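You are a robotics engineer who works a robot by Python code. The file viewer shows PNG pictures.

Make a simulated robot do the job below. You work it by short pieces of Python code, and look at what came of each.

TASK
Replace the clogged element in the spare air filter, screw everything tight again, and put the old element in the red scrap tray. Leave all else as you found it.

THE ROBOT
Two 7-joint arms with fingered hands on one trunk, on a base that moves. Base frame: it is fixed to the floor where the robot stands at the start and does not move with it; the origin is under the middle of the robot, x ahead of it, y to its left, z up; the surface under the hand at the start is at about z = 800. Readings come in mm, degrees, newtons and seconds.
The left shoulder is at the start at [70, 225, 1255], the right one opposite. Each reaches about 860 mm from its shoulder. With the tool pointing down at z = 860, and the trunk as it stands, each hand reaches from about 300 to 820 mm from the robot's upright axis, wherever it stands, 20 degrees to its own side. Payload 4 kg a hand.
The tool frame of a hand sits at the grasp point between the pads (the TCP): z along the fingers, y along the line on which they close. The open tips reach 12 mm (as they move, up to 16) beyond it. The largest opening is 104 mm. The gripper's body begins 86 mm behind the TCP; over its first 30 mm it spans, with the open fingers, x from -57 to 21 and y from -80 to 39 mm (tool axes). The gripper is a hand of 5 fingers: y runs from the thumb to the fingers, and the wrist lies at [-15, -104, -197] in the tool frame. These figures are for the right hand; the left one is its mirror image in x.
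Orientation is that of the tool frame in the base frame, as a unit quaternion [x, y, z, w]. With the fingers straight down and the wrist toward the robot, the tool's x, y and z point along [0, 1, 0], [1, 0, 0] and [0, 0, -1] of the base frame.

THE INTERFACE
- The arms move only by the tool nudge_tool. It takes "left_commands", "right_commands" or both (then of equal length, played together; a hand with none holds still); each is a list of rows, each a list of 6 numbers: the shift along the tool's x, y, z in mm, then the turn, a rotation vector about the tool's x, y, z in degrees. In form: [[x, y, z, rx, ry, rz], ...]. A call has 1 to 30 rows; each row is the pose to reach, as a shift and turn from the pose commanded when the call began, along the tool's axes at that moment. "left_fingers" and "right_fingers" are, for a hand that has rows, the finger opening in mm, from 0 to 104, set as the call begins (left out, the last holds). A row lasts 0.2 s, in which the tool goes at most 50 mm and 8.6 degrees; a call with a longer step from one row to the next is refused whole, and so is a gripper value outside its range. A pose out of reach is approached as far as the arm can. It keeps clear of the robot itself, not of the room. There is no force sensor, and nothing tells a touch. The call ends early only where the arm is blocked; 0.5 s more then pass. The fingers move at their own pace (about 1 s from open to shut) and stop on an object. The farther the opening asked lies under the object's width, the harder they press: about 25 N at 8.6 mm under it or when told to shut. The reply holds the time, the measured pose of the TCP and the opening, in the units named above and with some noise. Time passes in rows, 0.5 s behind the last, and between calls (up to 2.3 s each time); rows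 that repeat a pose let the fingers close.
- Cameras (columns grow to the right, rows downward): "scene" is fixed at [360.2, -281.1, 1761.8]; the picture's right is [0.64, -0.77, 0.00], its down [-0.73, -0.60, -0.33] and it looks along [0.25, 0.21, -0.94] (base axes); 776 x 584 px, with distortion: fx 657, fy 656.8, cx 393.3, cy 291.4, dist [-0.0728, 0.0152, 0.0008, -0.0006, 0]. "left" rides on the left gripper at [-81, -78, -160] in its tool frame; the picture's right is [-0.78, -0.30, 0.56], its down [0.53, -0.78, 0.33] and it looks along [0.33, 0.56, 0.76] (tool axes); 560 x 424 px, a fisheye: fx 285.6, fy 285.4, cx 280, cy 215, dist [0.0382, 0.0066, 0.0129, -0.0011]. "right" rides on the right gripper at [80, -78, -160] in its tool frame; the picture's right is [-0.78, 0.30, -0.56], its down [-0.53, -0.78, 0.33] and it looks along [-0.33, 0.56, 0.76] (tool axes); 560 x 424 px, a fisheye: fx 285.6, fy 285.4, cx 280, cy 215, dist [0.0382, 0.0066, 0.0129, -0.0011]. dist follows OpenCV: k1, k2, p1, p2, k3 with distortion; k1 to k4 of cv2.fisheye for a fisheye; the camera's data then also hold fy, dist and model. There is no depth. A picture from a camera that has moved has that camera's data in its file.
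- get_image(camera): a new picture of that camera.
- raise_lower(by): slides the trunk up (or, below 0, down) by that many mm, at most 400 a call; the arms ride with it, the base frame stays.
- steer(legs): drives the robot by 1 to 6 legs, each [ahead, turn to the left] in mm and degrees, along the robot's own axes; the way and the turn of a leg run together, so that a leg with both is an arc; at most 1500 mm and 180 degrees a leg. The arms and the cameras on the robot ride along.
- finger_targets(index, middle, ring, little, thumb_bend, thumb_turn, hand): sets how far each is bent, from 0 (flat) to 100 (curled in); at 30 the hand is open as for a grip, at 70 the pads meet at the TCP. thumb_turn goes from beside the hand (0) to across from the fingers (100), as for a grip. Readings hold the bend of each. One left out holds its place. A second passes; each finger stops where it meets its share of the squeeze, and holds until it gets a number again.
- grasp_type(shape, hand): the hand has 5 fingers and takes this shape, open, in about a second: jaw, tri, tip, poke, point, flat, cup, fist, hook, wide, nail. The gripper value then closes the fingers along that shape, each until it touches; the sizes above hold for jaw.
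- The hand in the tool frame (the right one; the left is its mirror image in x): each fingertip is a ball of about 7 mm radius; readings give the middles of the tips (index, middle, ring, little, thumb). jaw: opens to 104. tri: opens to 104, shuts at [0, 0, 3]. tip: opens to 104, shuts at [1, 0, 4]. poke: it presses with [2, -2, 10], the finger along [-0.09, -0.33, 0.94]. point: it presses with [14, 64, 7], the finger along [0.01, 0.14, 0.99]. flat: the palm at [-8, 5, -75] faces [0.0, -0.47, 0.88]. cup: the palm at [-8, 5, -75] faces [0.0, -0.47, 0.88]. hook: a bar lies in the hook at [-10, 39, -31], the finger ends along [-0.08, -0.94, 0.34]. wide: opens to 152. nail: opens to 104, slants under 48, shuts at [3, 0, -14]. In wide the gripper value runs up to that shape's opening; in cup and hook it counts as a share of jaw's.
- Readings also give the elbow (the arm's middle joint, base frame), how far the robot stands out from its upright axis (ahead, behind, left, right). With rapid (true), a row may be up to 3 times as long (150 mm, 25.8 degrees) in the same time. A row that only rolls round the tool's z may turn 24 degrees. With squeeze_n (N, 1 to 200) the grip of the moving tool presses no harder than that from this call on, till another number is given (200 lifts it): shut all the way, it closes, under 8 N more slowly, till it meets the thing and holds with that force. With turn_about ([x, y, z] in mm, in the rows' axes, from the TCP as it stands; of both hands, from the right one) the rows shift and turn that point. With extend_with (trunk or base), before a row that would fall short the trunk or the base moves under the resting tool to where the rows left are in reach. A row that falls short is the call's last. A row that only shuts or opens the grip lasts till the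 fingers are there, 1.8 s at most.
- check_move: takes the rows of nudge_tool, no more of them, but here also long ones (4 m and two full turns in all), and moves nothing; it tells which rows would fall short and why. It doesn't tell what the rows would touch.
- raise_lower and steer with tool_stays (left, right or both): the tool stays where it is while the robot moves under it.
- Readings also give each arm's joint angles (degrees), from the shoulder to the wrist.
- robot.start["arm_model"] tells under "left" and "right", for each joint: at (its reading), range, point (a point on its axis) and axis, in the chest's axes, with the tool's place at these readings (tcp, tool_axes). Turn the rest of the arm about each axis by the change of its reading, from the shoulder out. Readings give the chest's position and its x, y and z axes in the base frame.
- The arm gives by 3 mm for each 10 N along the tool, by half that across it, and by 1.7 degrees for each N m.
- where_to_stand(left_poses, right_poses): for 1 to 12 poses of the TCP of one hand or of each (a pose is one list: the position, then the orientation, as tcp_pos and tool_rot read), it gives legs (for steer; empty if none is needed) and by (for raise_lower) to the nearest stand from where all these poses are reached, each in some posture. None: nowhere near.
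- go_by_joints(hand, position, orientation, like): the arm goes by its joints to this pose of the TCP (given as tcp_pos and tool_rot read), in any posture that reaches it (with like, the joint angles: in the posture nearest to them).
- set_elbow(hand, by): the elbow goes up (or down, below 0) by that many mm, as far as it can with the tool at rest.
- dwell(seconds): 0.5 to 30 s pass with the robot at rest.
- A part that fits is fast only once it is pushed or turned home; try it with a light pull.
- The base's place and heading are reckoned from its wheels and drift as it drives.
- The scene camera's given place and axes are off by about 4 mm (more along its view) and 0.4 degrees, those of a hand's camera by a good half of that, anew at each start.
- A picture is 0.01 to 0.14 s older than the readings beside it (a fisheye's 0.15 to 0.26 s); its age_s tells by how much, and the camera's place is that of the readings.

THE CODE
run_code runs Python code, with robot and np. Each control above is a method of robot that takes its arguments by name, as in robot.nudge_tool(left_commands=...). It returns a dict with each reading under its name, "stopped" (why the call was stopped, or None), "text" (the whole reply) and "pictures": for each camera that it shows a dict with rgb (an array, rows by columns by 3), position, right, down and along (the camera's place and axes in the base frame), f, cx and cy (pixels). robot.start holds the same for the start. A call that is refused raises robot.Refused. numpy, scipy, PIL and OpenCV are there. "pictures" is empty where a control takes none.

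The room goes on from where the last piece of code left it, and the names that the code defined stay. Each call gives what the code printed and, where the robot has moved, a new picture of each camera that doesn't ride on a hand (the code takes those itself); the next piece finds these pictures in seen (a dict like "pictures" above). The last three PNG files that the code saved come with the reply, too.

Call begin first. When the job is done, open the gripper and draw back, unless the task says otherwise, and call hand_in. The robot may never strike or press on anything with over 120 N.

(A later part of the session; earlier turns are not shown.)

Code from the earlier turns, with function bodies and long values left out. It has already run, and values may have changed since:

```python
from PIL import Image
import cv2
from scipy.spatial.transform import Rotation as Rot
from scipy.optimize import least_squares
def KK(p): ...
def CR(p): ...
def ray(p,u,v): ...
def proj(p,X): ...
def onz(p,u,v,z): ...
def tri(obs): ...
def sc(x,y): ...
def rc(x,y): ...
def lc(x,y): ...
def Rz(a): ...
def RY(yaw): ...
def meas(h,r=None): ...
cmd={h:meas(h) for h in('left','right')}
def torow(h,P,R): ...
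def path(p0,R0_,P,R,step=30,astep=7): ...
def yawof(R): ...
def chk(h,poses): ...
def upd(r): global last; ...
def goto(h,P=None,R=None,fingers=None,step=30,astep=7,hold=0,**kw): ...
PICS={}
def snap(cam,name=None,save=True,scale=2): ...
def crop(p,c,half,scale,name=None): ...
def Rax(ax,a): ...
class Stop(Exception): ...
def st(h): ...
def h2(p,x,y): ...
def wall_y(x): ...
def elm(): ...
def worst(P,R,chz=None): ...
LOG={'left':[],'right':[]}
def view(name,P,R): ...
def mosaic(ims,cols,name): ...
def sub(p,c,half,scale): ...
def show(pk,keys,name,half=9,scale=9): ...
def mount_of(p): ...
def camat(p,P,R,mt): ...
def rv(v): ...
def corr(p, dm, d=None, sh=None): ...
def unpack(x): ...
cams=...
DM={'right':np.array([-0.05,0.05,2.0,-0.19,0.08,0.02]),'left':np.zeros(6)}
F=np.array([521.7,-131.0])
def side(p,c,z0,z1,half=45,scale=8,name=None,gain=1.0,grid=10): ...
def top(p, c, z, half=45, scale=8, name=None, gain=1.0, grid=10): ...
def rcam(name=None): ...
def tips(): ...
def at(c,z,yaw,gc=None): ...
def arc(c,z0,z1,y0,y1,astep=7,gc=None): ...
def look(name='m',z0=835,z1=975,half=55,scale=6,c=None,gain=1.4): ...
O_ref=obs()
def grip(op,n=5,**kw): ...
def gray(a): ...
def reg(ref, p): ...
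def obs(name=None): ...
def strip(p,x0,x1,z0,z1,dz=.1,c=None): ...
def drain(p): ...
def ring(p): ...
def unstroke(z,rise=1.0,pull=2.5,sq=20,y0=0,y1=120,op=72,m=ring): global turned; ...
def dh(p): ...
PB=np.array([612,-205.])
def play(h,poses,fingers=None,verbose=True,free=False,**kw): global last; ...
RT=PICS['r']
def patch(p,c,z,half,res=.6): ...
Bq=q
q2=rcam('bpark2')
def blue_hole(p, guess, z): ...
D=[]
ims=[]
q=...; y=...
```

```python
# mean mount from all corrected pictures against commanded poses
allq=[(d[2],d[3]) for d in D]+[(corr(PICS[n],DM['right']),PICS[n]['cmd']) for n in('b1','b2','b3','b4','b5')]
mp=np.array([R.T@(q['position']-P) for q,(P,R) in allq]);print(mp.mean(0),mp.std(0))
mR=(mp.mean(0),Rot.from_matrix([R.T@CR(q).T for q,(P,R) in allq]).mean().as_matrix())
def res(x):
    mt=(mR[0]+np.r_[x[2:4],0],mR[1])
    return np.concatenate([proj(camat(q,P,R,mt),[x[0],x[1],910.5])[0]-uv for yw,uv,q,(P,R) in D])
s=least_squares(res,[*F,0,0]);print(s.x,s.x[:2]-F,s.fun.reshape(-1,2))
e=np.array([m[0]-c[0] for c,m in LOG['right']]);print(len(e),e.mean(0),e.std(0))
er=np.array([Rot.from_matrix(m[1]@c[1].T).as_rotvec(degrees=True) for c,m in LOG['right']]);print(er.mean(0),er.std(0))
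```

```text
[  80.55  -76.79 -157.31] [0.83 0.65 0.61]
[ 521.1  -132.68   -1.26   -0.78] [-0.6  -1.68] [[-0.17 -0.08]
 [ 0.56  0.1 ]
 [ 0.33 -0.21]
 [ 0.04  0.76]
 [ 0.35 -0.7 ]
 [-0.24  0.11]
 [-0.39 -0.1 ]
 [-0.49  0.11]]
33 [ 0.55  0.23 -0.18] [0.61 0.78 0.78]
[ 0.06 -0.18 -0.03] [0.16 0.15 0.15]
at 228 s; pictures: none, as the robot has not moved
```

```python
FO=F.copy();F=np.array([520.9,-132.4])
def strip(p,x0,x1,z0,z1,dz=.1,c=None):
    c=FO if c is None else c
    d=c-p['position'][:2];d/=np.linalg.norm(d);rt=np.array([d[1],-d[0],0])
    xs=np.arange(x0,x1+1e-6,.25);zs=np.arange(z0,z1+1e-6,dz)
    X=np.r_[c,0][None,None]+xs[None,:,None]*rt+zs[:,None,None]*np.array([0,0,1.])
    uv=proj(p,X.reshape(-1,3)).reshape(len(zs),len(xs),2).astype(np.float32)
    return xs,zs,cv2.remap(p['rgb'].astype(np.float32),uv[...,0],uv[...,1],cv2.INTER_CUBIC)
def look(name='m',z0=845,z1=950,half=40,scale=8,gain=1.4,rh=50):
    o=obs();q=rcam()
    a=side(o,FO,z0,z1,half,scale,gain=gain)
    b=sub(q,(270,268),rh,8).resize((a.size[1],)*2)
    M=Image.new('RGB',(a.size[0]+b.size[0],a.size[1]));M.paste(a,(0,0));M.paste(b,(a.size[0],0));M.save(name+'.png')
    return o,q
def nutz(p,x0=-1,x1=6):
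    xs,zs,a=strip(p,x0,x1,885,950);g=(a[...,2]-0.5*(a[...,0]+a[...,1])).mean(1)
    i=np.where(g>0.5*g.max())[0];return round(float(zs[i[0]]),2),round(float(zs[i[-1]]),2)
GC=np.array([-0.2,0.6,0])
O_nut=obs();print('nut',nutz(O_nut),'ref',nutz(O_ref))
play('right',arc(F,912,909.5,-10,-25,8)+[at(F,909.5,-25)],free=True)
grip(0,6,squeeze_n=20)
o,q=look('m0')
for a,b in((-25,-15),(-15,-5),(-5,15),(15,45)):
    play('right',arc(F,909.5,909.5,a,b,4)+[at(F,909.5,b)]);print('  tips',tips()[[0,1,4]].ravel())
o,q=look('m1');print(nutz(o))
```

```text
nut (896.8, 911.8) ref (897.0, 912.1)
right t=229.2 pos [ 521.6 -131.3  909.6] err [1.16 0.67 0.1 ] rerr [ 0.22 -0.13 -0.07] yaw -25.1 open 51.0 bend [50.0, 50.0, 95.0, 96.0, 51.0, 100.0] elbow [173.2, -286.9, 1086.2] out [347.0, 503.0]
right t=231.3 pos [ 521.6 -131.3  909.7] err [1.16 0.67 0.2 ] rerr [ 0.32 -0.07  0.09] yaw -24.9 open 24.1 bend [61.0, 61.0, 100.0, 100.0, 60.0, 100.0] elbow [173.2, -286.9, 1086.2] out [348.0, 503.0]
  tips [  9.4  19.5   4.6  -9.   20.    3.6   1.7 -19.9   3.3]
right t=232.3 pos [ 521.9 -131.8  909.5] err [1.53 0.25 0.  ] rerr [ 0.3  -0.2  -0.11] yaw -15.1 open 23.4 bend [61.0, 61.0, 100.0, 100.0, 60.0, 100.0] elbow [167.5, -303.7, 1097.1] out [347.0, 519.0]
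  tips [  7.7  18.4   3.7 -10.2  18.4   3.3   4.3 -19.4   3.4]
right t=233.4 pos [ 521.6 -134.1  908.7] err [ 1.28 -1.95 -0.8 ] rerr [-0.08 -0.08 -0.51] yaw -5.5 open 23.3 bend [60.0, 62.0, 100.0, 100.0, 60.0, 100.0] elbow [166.9, -319.1, 1111.4] out [347.0, 534.0]
  tips [  7.7  18.4   3.7 -10.3  17.8   3.    2.9 -19.3   2.7]
right t=234.7 pos [ 520.1 -131.8  909.5] err [-0.17  0.56  0.  ] rerr [-0.14 -0.18 -0.46] yaw 14.5 open 23.3 bend [61.0, 62.0, 100.0, 100.0, 60.0, 100.0] elbow [163.7, -343.1, 1136.1] out [347.0, 555.0]
  tips [  7.7  18.4   3.7 -10.3  17.8   3.   -3.1 -19.8   2.2]
right t=236.7 pos [ 520.  -132.   909.9] err [-0.33  0.68  0.4 ] rerr [ 0.11 -0.04 -0.18] yaw 44.8 open 22.5 bend [61.0, 61.0, 100.0, 100.0, 62.0, 100.0] elbow [185.3, -355.6, 1166.7] out [348.0, 564.0]
  tips [  8.9  17.8   4.4  -8.9  18.8   3.6  -2.2 -19.    3.4]
(897.0, 911.5)
at 237 s; pictures: scene, m0.png, m1.png
```

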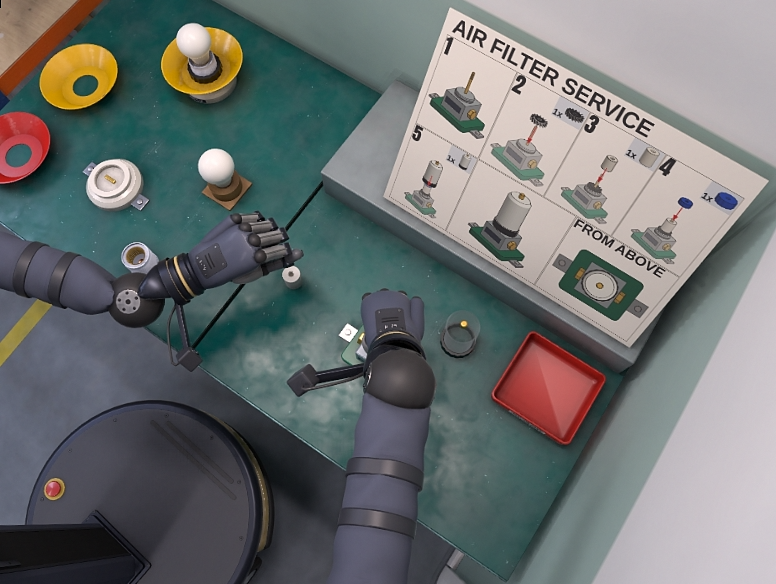

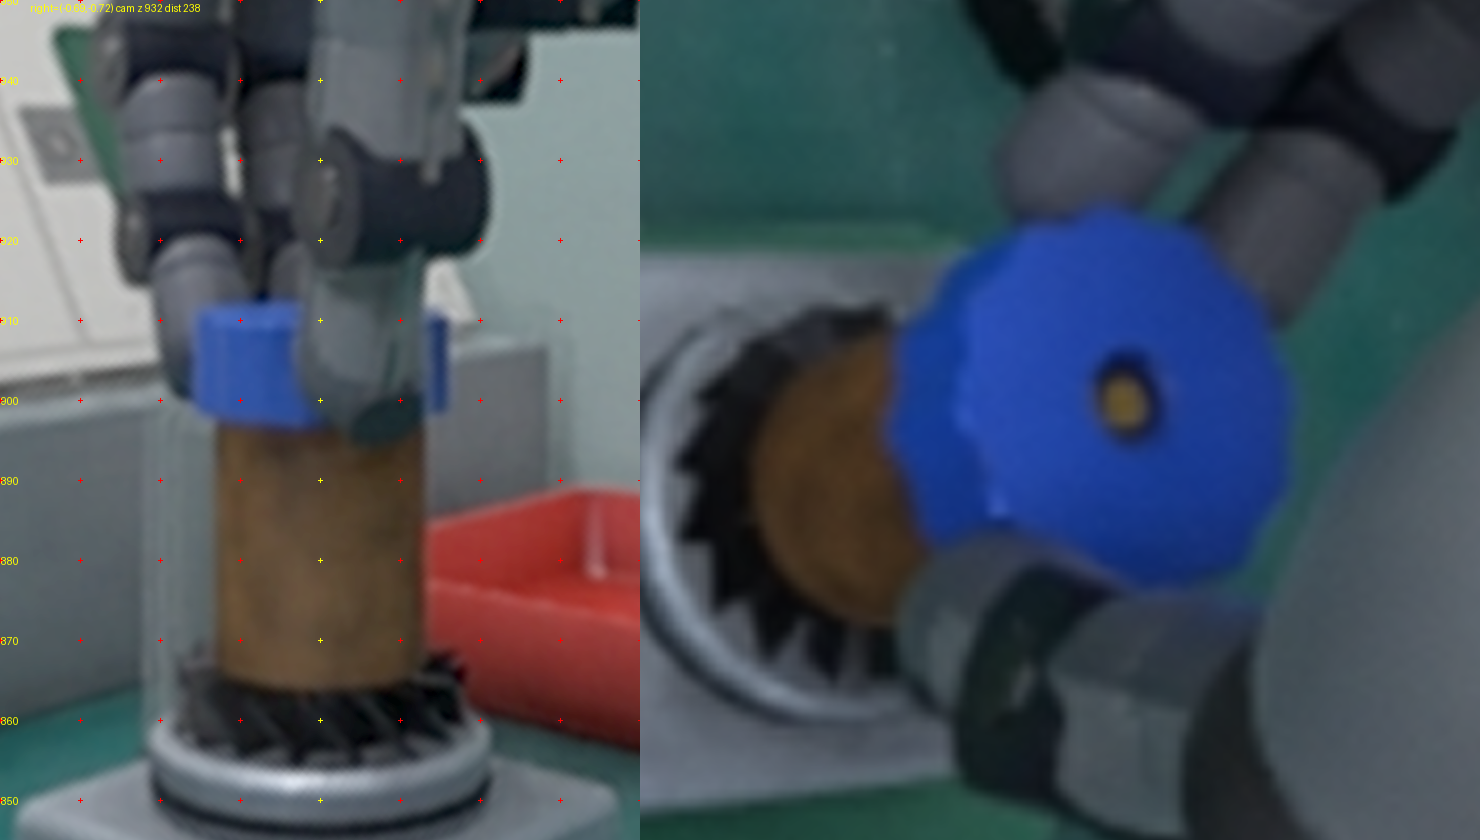

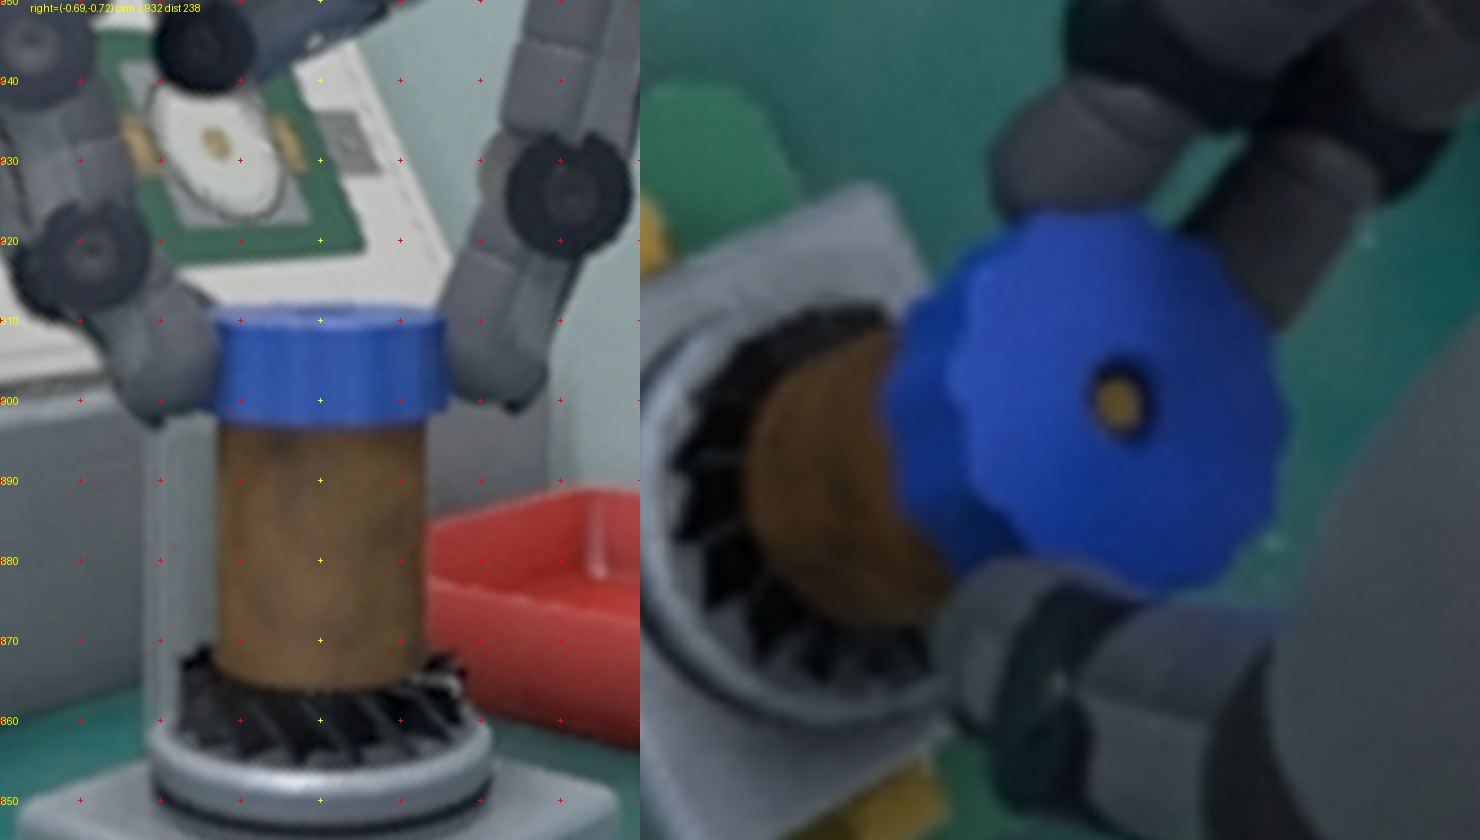

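```python
def nh(p): return round(nutz(p,2,8)[0]-N0,2)
N0=nutz(O_nut,2,8)[0]
play('right',arc(F,909.5,909.8,45,95,6)+[at(F,909.8,95)]);turned=120
print(nh(obs()))
grip(50,4)
z=910
play('right',arc(F,z,z,95,-25,8),free=True)
for i in range(3):
    fr=unstroke(z,rise=.5,pull=2.0,sq=12,y0=-25,y1=95,op=50,m=nh);z+=0.35
    if fr:break
o,q=look();print(nutz(o,-14,-6))
```

```text
right t=239.1 pos [ 522.4 -132.6  909.3] err [ 1.65  0.42 -0.5 ] rerr [ 0.12 -0.11 -0.3 ] yaw 94.7 open 24.4 bend [61.0, 62.0, 100.0, 100.0, 60.0, 100.0] elbow [248.7, -308.8, 1158.4] out [348.0, 518.0]
0.1
right t=241.0 pos [ 522.5 -132.8  909.1] err [ 1.75  0.22 -0.7 ] rerr [ 0.12 -0.11  0.16] yaw 95.2 open 49.8 bend [51.0, 51.0, 95.0, 96.0, 51.0, 100.0] elbow [246.3, -305.7, 1155.4] out [348.0, 517.0]
  tips [  9.   32.4   4.6  -8.2  32.    4.3  -0.3 -33.2   3.6]
right t=244.4 pos [ 520.9 -131.1  911.2] err [0.46 0.87 1.2 ] rerr [ 0.47 -0.11 -0.16] yaw -25.2 open 49.8 bend [51.0, 51.0, 95.0, 96.0, 51.0, 100.0] elbow [178.7, -294.0, 1090.5] out [348.0, 509.0]
right t=251.3 pos [ 521.1 -133.   909.9] err [ 0.35  0.02 -0.6 ] rerr [0.23 0.01 0.04] yaw 95.0 open 23.6 bend [61.0, 61.0, 100.0, 100.0, 60.0, 100.0] elbow [251.1, -309.9, 1162.5] out [347.0, 519.0]
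turned 240 h 0.5 pulled 0.6
right t=264.7 pos [ 522.7 -132.3  911.9] err [1.95 0.72 1.05] rerr [0.11 0.12 0.16] yaw 95.2 open 25.2 bend [61.0, 61.0, 100.0, 100.0, 60.0, 100.0] elbow [251.0, -314.6, 1169.3] out [347.0, 521.0]
turned 360 h 0.9 pulled 1.0
right t=278.4 pos [ 521.1 -132.6  910.6] err [ 0.35  0.42 -0.6 ] rerr [0.33 0.24 0.16] yaw 95.2 open 25.5 bend [61.0, 61.0, 100.0, 100.0, 59.0, 100.0] elbow [251.9, -314.4, 1174.6] out [348.0, 522.0]
turned 480 h 1.1 pulled 1.3
(898.5, 913.0)
at 285 s; pictures: scene, m.png
```

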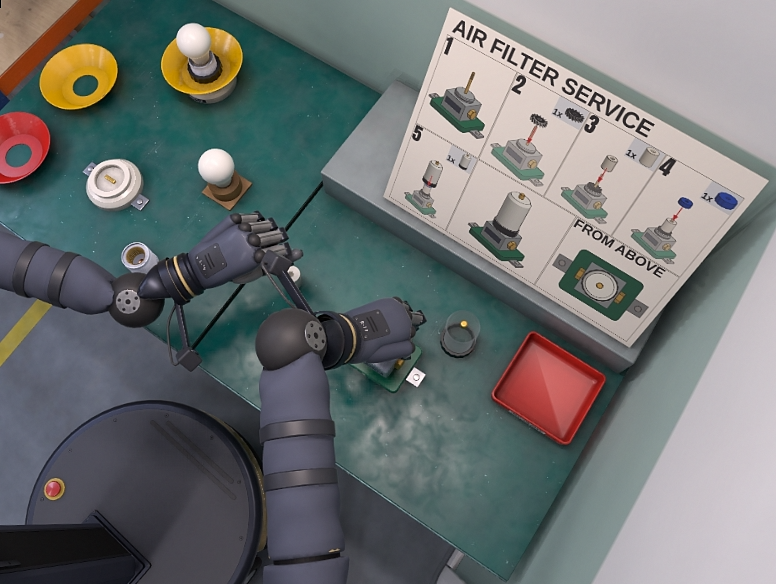

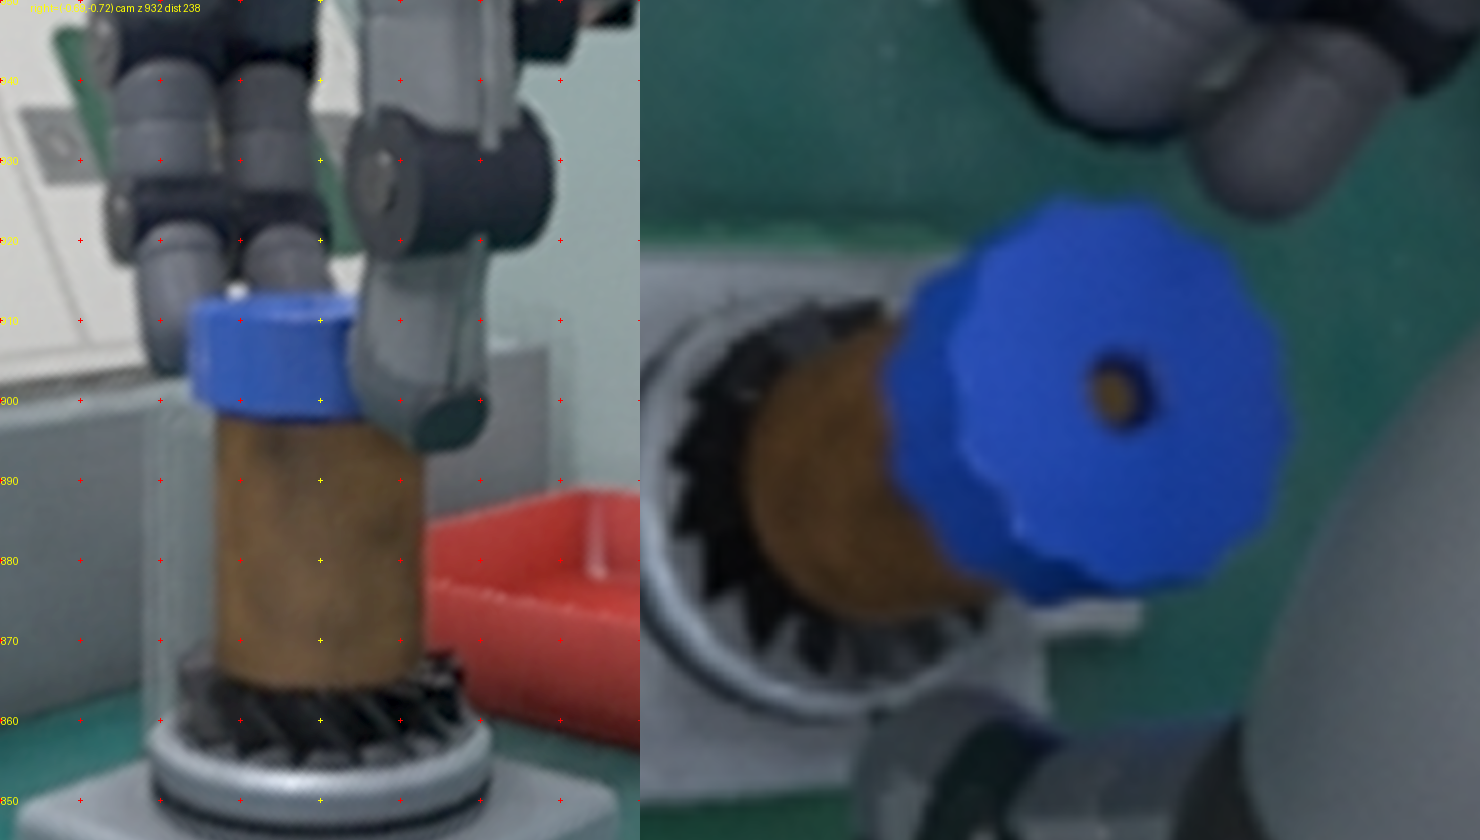

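```python
z=912.5
for i in range(6):
    fr=unstroke(z,rise=.4,pull=2.0,sq=12,y0=-25,y1=95,op=50,m=nh);z+=0.333
    if fr:break
o,q=look();print(nutz(o,-14,-6))
```

```text
right t=292.2 pos [ 522.1 -131.   913.6] err [1.35 2.02 0.7 ] rerr [ 0.23  0.01 -0.07] yaw 94.9 open 23.4 bend [61.0, 61.0, 100.0, 100.0, 59.0, 100.0] elbow [253.6, -317.7, 1179.2] out [347.0, 524.0]
turned 600 h 1.5 pulled 1.6
right t=305.9 pos [ 520.7 -132.4  913.9] err [-0.05  0.62  0.67] rerr [0.23 0.01 0.04] yaw 95.0 open 23.0 bend [62.0, 61.0, 100.0, 100.0, 59.0, 100.0] elbow [256.1, -319.4, 1184.4] out [347.0, 526.0]
turned 720 h 1.4 pulled 1.4
right t=320.3 pos [ 520.7 -132.3  913.1] err [-0.05  0.72 -0.47] rerr [-0.11 -0.    0.16] yaw 95.2 open 26.3 bend [61.0, 61.0, 100.0, 100.0, 59.0, 100.0] elbow [255.6, -319.8, 1185.9] out [347.0, 526.0]
turned 840 h 1.8 pulled 1.8
right t=334.0 pos [ 519.8 -131.1  914.7] err [-0.95  1.92  0.8 ] rerr [ 0.23 -0.1   0.27] yaw 95.3 open 24.7 bend [62.0, 61.0, 100.0, 100.0, 58.0, 100.0] elbow [261.3, -322.6, 1194.2] out [348.0, 527.0]
turned 960 h 2.0 pulled 2.1
right t=348.3 pos [ 521.9 -132.8  914.1] err [ 1.15  0.22 -0.13] rerr [ 0.24 -0.22  0.27] yaw 95.3 open 22.8 bend [61.0, 61.0, 100.0, 100.0, 60.0, 100.0] elbow [261.7, -326.4, 1201.0] out [347.0, 527.0]
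turned 1080 h 2.3 pulled 2.5
right t=362.4 pos [ 521.2 -132.3  916.8] err [0.45 0.72 2.24] rerr [ 0.23 -0.1  -0.19] yaw 94.8 open 24.1 bend [61.0, 60.0, 100.0, 100.0, 60.0, 100.0] elbow [268.1, -323.3, 1209.7] out [347.0, 527.0]
turned 1200 h 4.1 pulled 6.0
FREE
(898.7, 950.0)
at 363 s; pictures: scene, m.png
```

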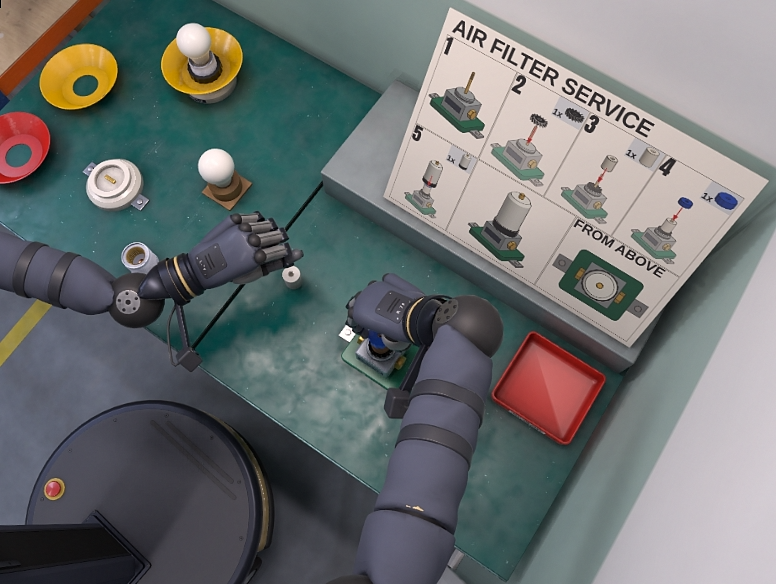

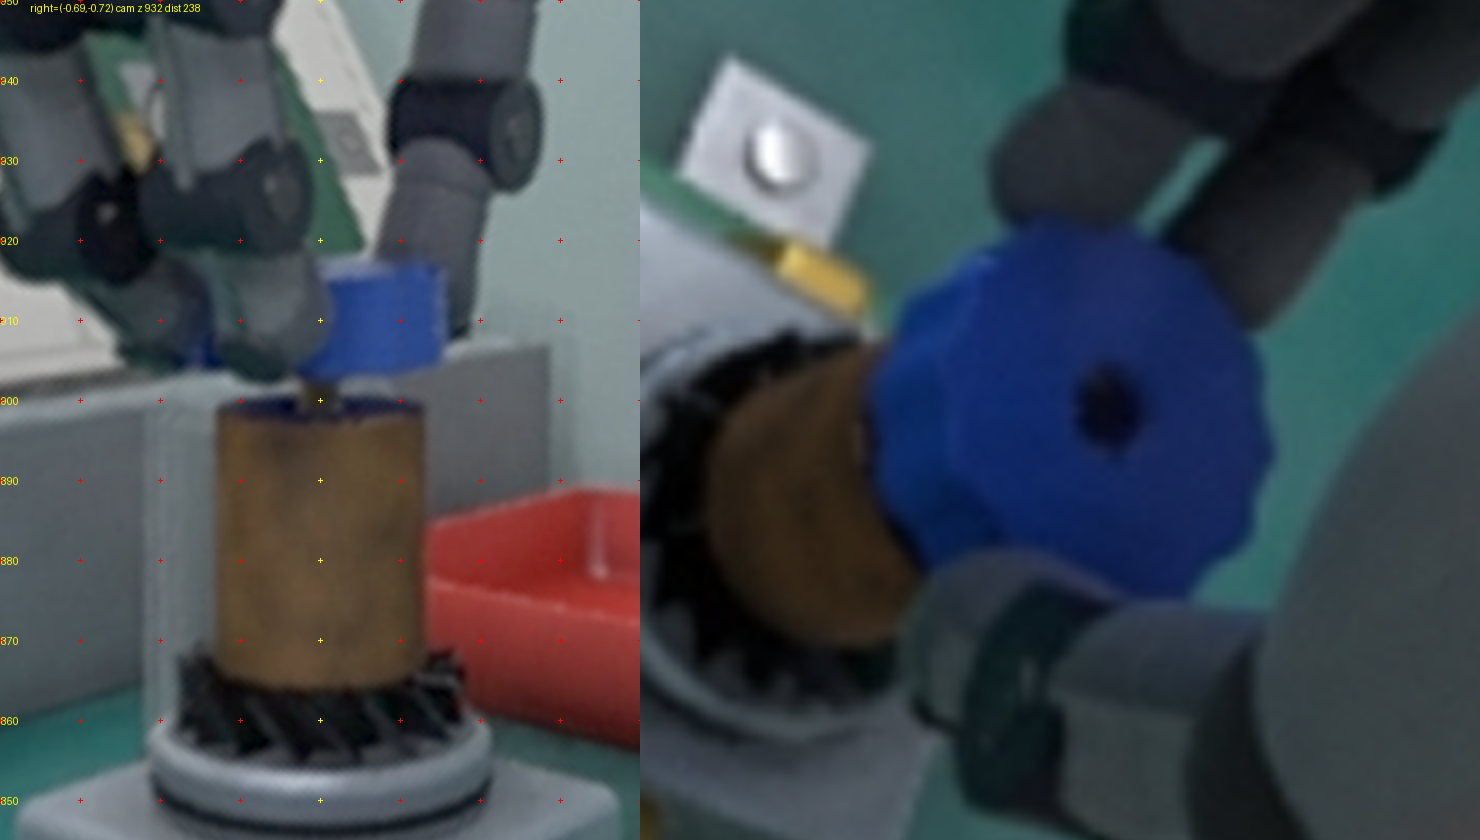

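```python
print(cmd['right'][0])
goto('right',*at(F,935,95),step=3,hold=1)
play('right',arc(F,935,935,95,46,7)+[at(F,935,46)]*2,free=True)
o,q=look();PICS['nut_held']=q;PICS['nut_held_o']=o
PN=np.array([505,-255.])
for c in[(505,-255),(440,-100),(450,-130),(590,-60)]:
    print(c,[(worst(*at(c,813,y))[0],worst(*at(c,935,y))[0]) for y in(-40,-20,0,20,40)])
```

```text
[ 520.75 -133.02  916.56]
right t=365.0 pos [ 522.4 -131.   935.1] err [1.65 2.02 0.1 ] rerr [ 0.12 -0.11 -0.19] yaw 94.8 open 23.4 bend [61.0, 60.0, 100.0, 100.0, 61.0, 100.0] elbow [265.0, -332.8, 1216.3] out [347.0, 532.0]
right t=367.3 pos [ 520.4 -130.7  934.3] err [ 0.06  1.99 -0.7 ] rerr [ 0.06 -0.15  0.21] yaw 46.2 open 23.5 bend [61.0, 60.0, 100.0, 100.0, 60.0, 100.0] elbow [211.4, -372.4, 1242.7] out [347.0, 574.0]
(505, -255) [(131, 101), (118, 91), (111, 85), (110, 84), (116, 87)]
(440, -100) [(179, 149), (156, 126), (138, 109), (127, 98), (123, 95)]
(450, -130) [(165, 134), (144, 114), (128, 99), (119, 92), (117, 90)]
(590, -60) [(264, 223), (234, 195), (213, 174), (202, 162), (203, 161)]
at 367 s; pictures: scene, m.png
```

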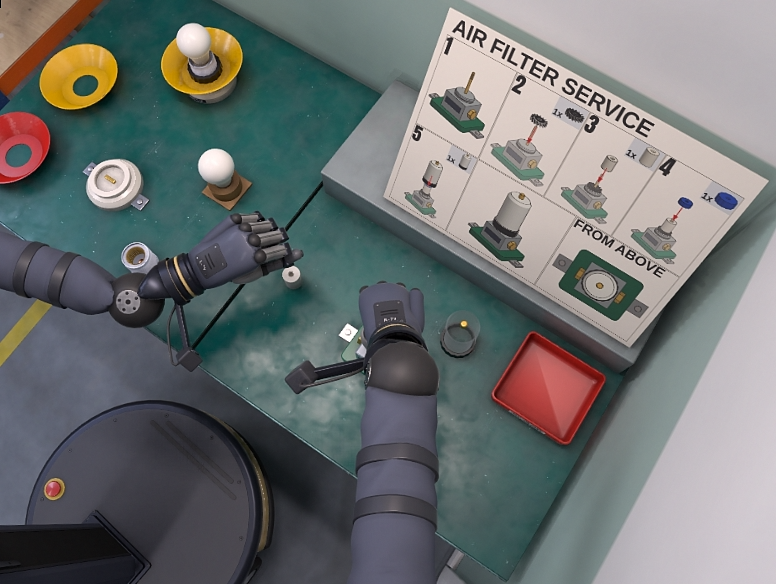

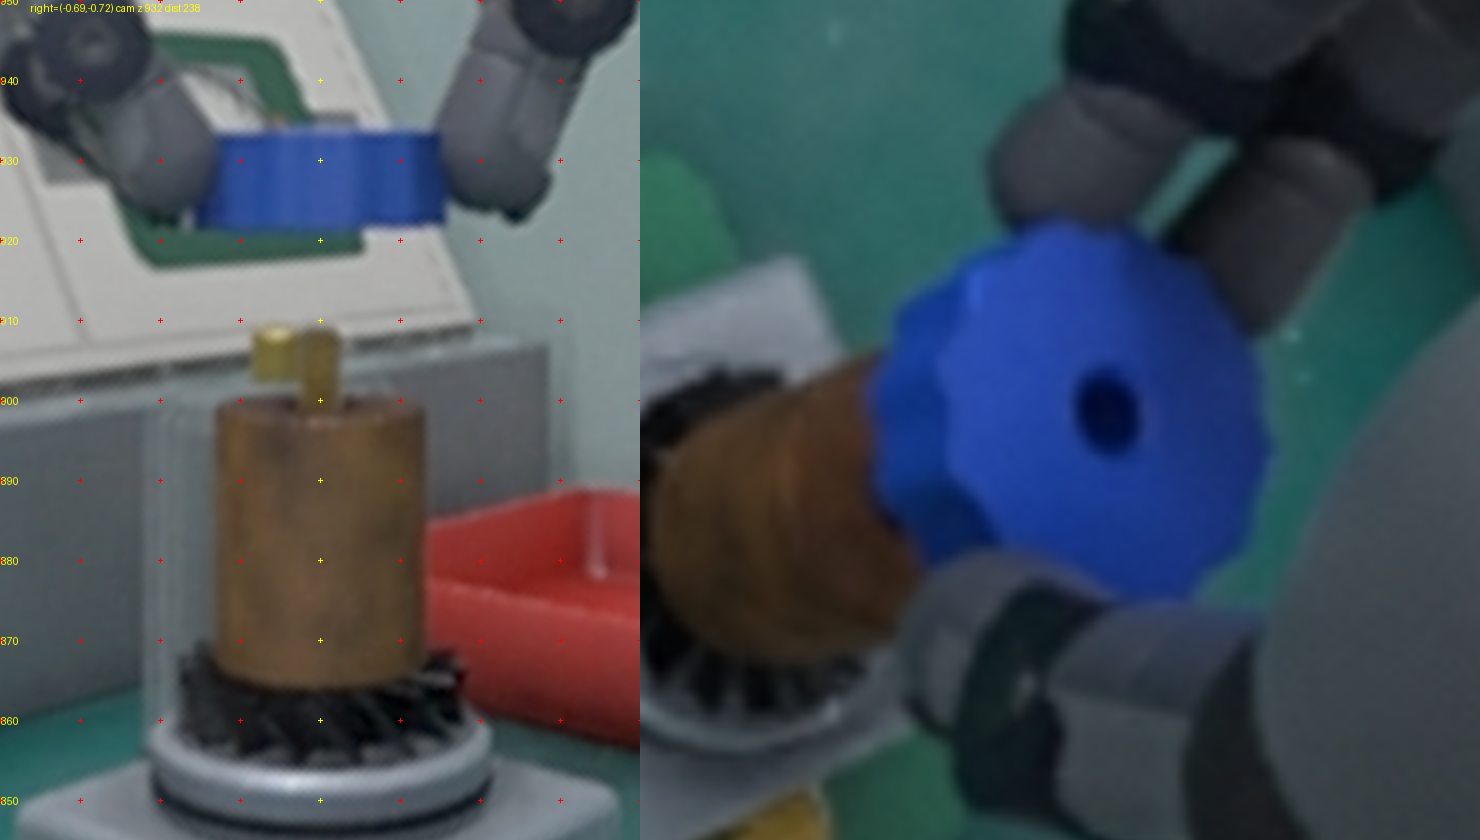

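```python
r=upd(robot.set_elbow(hand='right',by=-140));print(r['stopped'],r['right_elbow'],r['right_joint angles']);st('right')
PN=np.array([430,-135.])
goto('right',*at(F,935,5),free=True)
goto('right',*at((450,-135),930,5),step=15,free=True)
goto('right',*at(PN,890,5),step=15,free=True)
goto('right',*at(PN,822,5),step=12,hold=2,free=True)
q=rcam('r');Image.fromarray(q['rgb']).resize((1120,848),Image.LANCZOS).save('r.png')
```

```text
None [164.5, -317.2, 1104.2] [20.9, 43.4, -23.4, 95.4, 64.3, -64.4, -27.9]
right t=369.1 pos [ 520.3 -130.9  933.8] err [-0.04  1.79 -1.2 ] rerr [ 0.21 -0.09  0.21] yaw 46.2 open 23.5 bend [61.0, 60.0, 100.0, 100.0, 60.0, 100.0] elbow [164.5, -317.2, 1104.2] out [348.0, 524.0]
right t=370.7 pos [ 520.6 -130.7  934.3] err [ 0.32  1.55 -0.7 ] rerr [ 0.25 -0.07 -0.38] yaw 4.6 open 23.9 bend [61.0, 60.0, 100.0, 100.0, 61.0, 100.0] elbow [143.0, -281.3, 1063.7] out [348.0, 489.0]
right t=372.2 pos [ 449.7 -132.8  929. ] err [ 0.32  2.05 -1.  ] rerr [ 0.08 -0.08 -0.06] yaw 4.9 open 24.0 bend [61.0, 60.0, 100.0, 100.0, 60.0, 100.0] elbow [76.2, -299.7, 1071.0] out [348.0, 513.0]
right t=373.3 pos [ 430.6 -136.   890.5] err [ 1.22 -1.15  0.5 ] rerr [ 0.    0.   -0.06] yaw 4.9 open 24.0 bend [61.0, 60.0, 100.0, 100.0, 60.0, 100.0] elbow [52.3, -299.4, 1066.6] out [348.0, 510.0]
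right t=375.0 pos [ 429.9 -134.5  821.9] err [ 0.52  0.35 -0.1 ] rerr [ 0.    0.   -0.06] yaw 4.9 open 24.0 bend [61.0, 60.0, 100.0, 100.0, 60.0, 100.0] elbow [43.4, -279.0, 1051.0] out [348.0, 489.0]
at 375 s; pictures: scene, r.png
```

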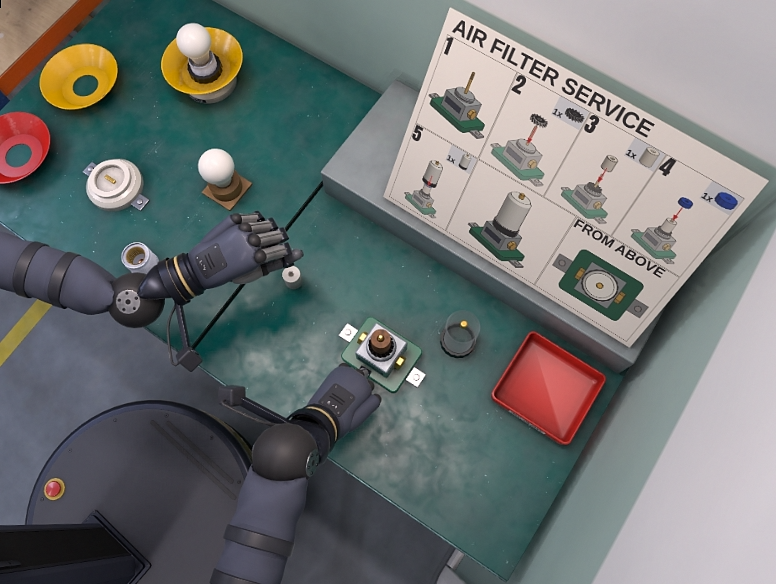

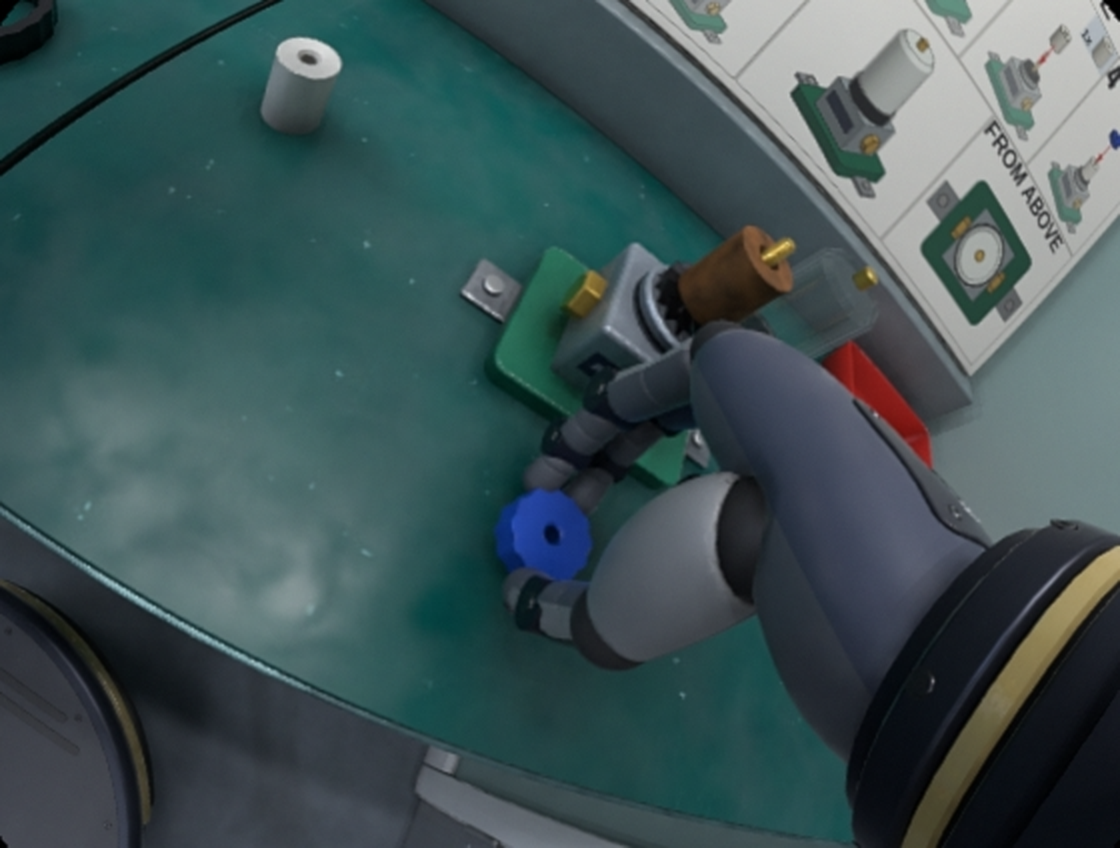

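```python
goto('right',*at(PN,813.8,5),step=2,hold=2)
qa=rcam('npark0')
grip(44,5)
qb=rcam('npark')
goto('right',*at(PN,850,5),step=8,hold=2,free=True)
qc=rcam('npark2')
mosaic([sub(x,(262,272),50,5) for x in(qa,qb,qc)],3,'m0')
goto('right',*at(PN,890,5),step=15,free=True)
goto('right',*at((450,-135),935,5),step=15,free=True)
goto('right',*at(F,935,46),step=15,free=True)
goto('right',*at(F,892,46),step=8,hold=2,free=True)
o,q=look()
```

```text
right t=376.5 pos [ 431.9 -133.1  814.1] err [2.52 1.75 0.3 ] rerr [ 0.    0.   -0.06] yaw 4.9 open 24.0 bend [61.0, 60.0, 100.0, 100.0, 60.0, 100.0] elbow [43.6, -275.0, 1046.3] out [348.0, 486.0]
right t=378.5 pos [ 431.8 -133.1  814.1] err [2.42 1.75 0.3 ] rerr [ 0.    0.   -0.06] yaw 4.9 open 43.3 bend [53.0, 53.0, 95.0, 96.0, 54.0, 100.0] elbow [43.6, -275.0, 1046.3] out [348.0, 486.0]
  tips [  8.8  29.5   4.   -9.   28.5   4.1   0.  -30.9   2.8]
right t=380.0 pos [ 429.  -133.6  850.2] err [-0.38  1.25  0.2 ] rerr [ 0.    0.   -0.06] yaw 4.9 open 43.3 bend [53.0, 53.0, 95.0, 96.0, 54.0, 100.0] elbow [45.0, -285.2, 1056.9] out [348.0, 496.0]
right t=381.0 pos [ 430.4 -132.6  889.4] err [ 1.02  2.25 -0.6 ] rerr [ 0.    0.   -0.06] yaw 4.9 open 43.3 bend [53.0, 53.0, 95.0, 96.0, 54.0, 100.0] elbow [52.2, -296.8, 1065.1] out [348.0, 507.0]
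right t=382.2 pos [ 450.6 -132.8  935.6] err [1.22 2.05 0.6 ] rerr [ 0.    0.   -0.06] yaw 4.9 open 43.3 bend [53.0, 53.0, 95.0, 96.0, 54.0, 100.0] elbow [82.1, -304.5, 1071.0] out [348.0, 513.0]
right t=384.0 pos [ 521.9 -131.6  934.3] err [ 1.56  1.09 -0.7 ] rerr [ 0.17 -0.19  0.21] yaw 46.2 open 43.3 bend [53.0, 53.0, 95.0, 96.0, 54.0, 100.0] elbow [166.8, -320.9, 1111.4] out [348.0, 531.0]
right t=385.6 pos [ 520.7 -132.3  891.1] err [ 0.36  0.39 -0.9 ] rerr [ 0.17 -0.19  0.06] yaw 46.1 open 43.3 bend [53.0, 53.0, 95.0, 96.0, 54.0, 100.0] elbow [161.8, -311.9, 1097.0] out [348.0, 519.0]
at 386 s; pictures: scene, m0.png, m.png
```

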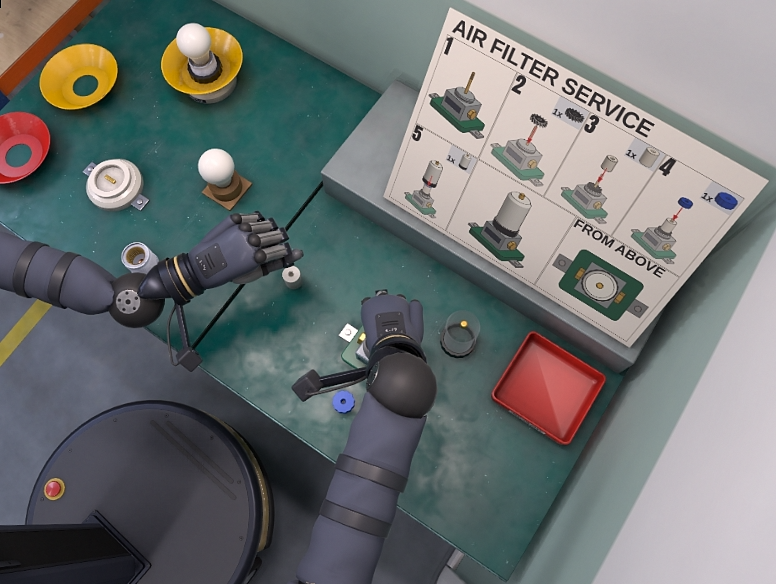

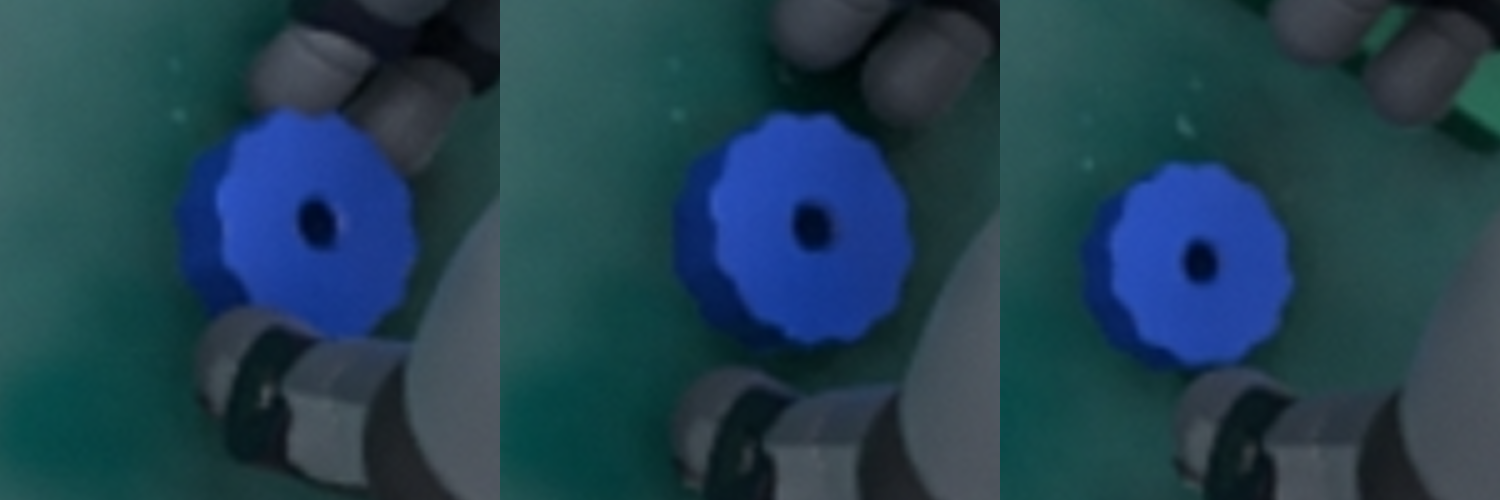

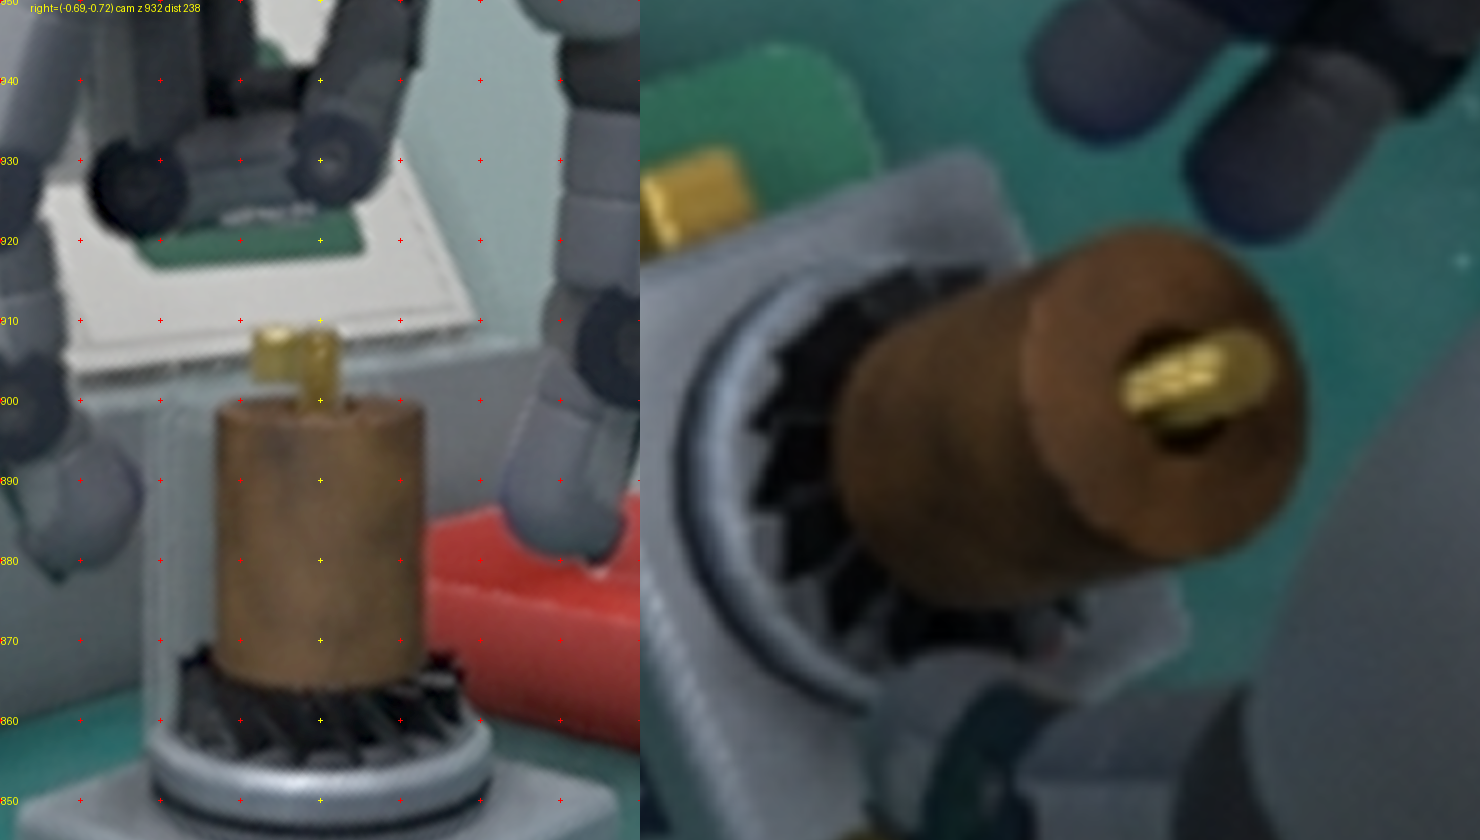

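```python
O_el=o;PICS['old_open']=q
grip(0,8,squeeze_n=8)
o,q=look('m0');PICS['old_grip']=q
goto('right',*at(F,904,46),step=2,hold=2)
o,q=look('m1')
```

```text
right t=388.1 pos [ 520.7 -132.6  891. ] err [ 0.36  0.09 -1.  ] rerr [ 0.02 -0.26  0.06] yaw 46.1 open 18.8 bend [64.0, 63.0, 100.0, 100.0, 61.0, 100.0] elbow [161.8, -311.9, 1097.0] out [348.0, 519.0]
  tips [  8.8  15.6   4.1  -9.   16.3   4.2  -0.7 -19.1   3.4]
right t=389.8 pos [ 520.8 -131.1  903. ] err [ 0.46  1.59 -1.  ] rerr [ 0.02 -0.26  0.06] yaw 46.1 open 18.6 bend [64.0, 63.0, 100.0, 100.0, 62.0, 100.0] elbow [163.8, -314.5, 1100.9] out [348.0, 523.0]
at 390 s; pictures: scene, m0.png, m1.png
```

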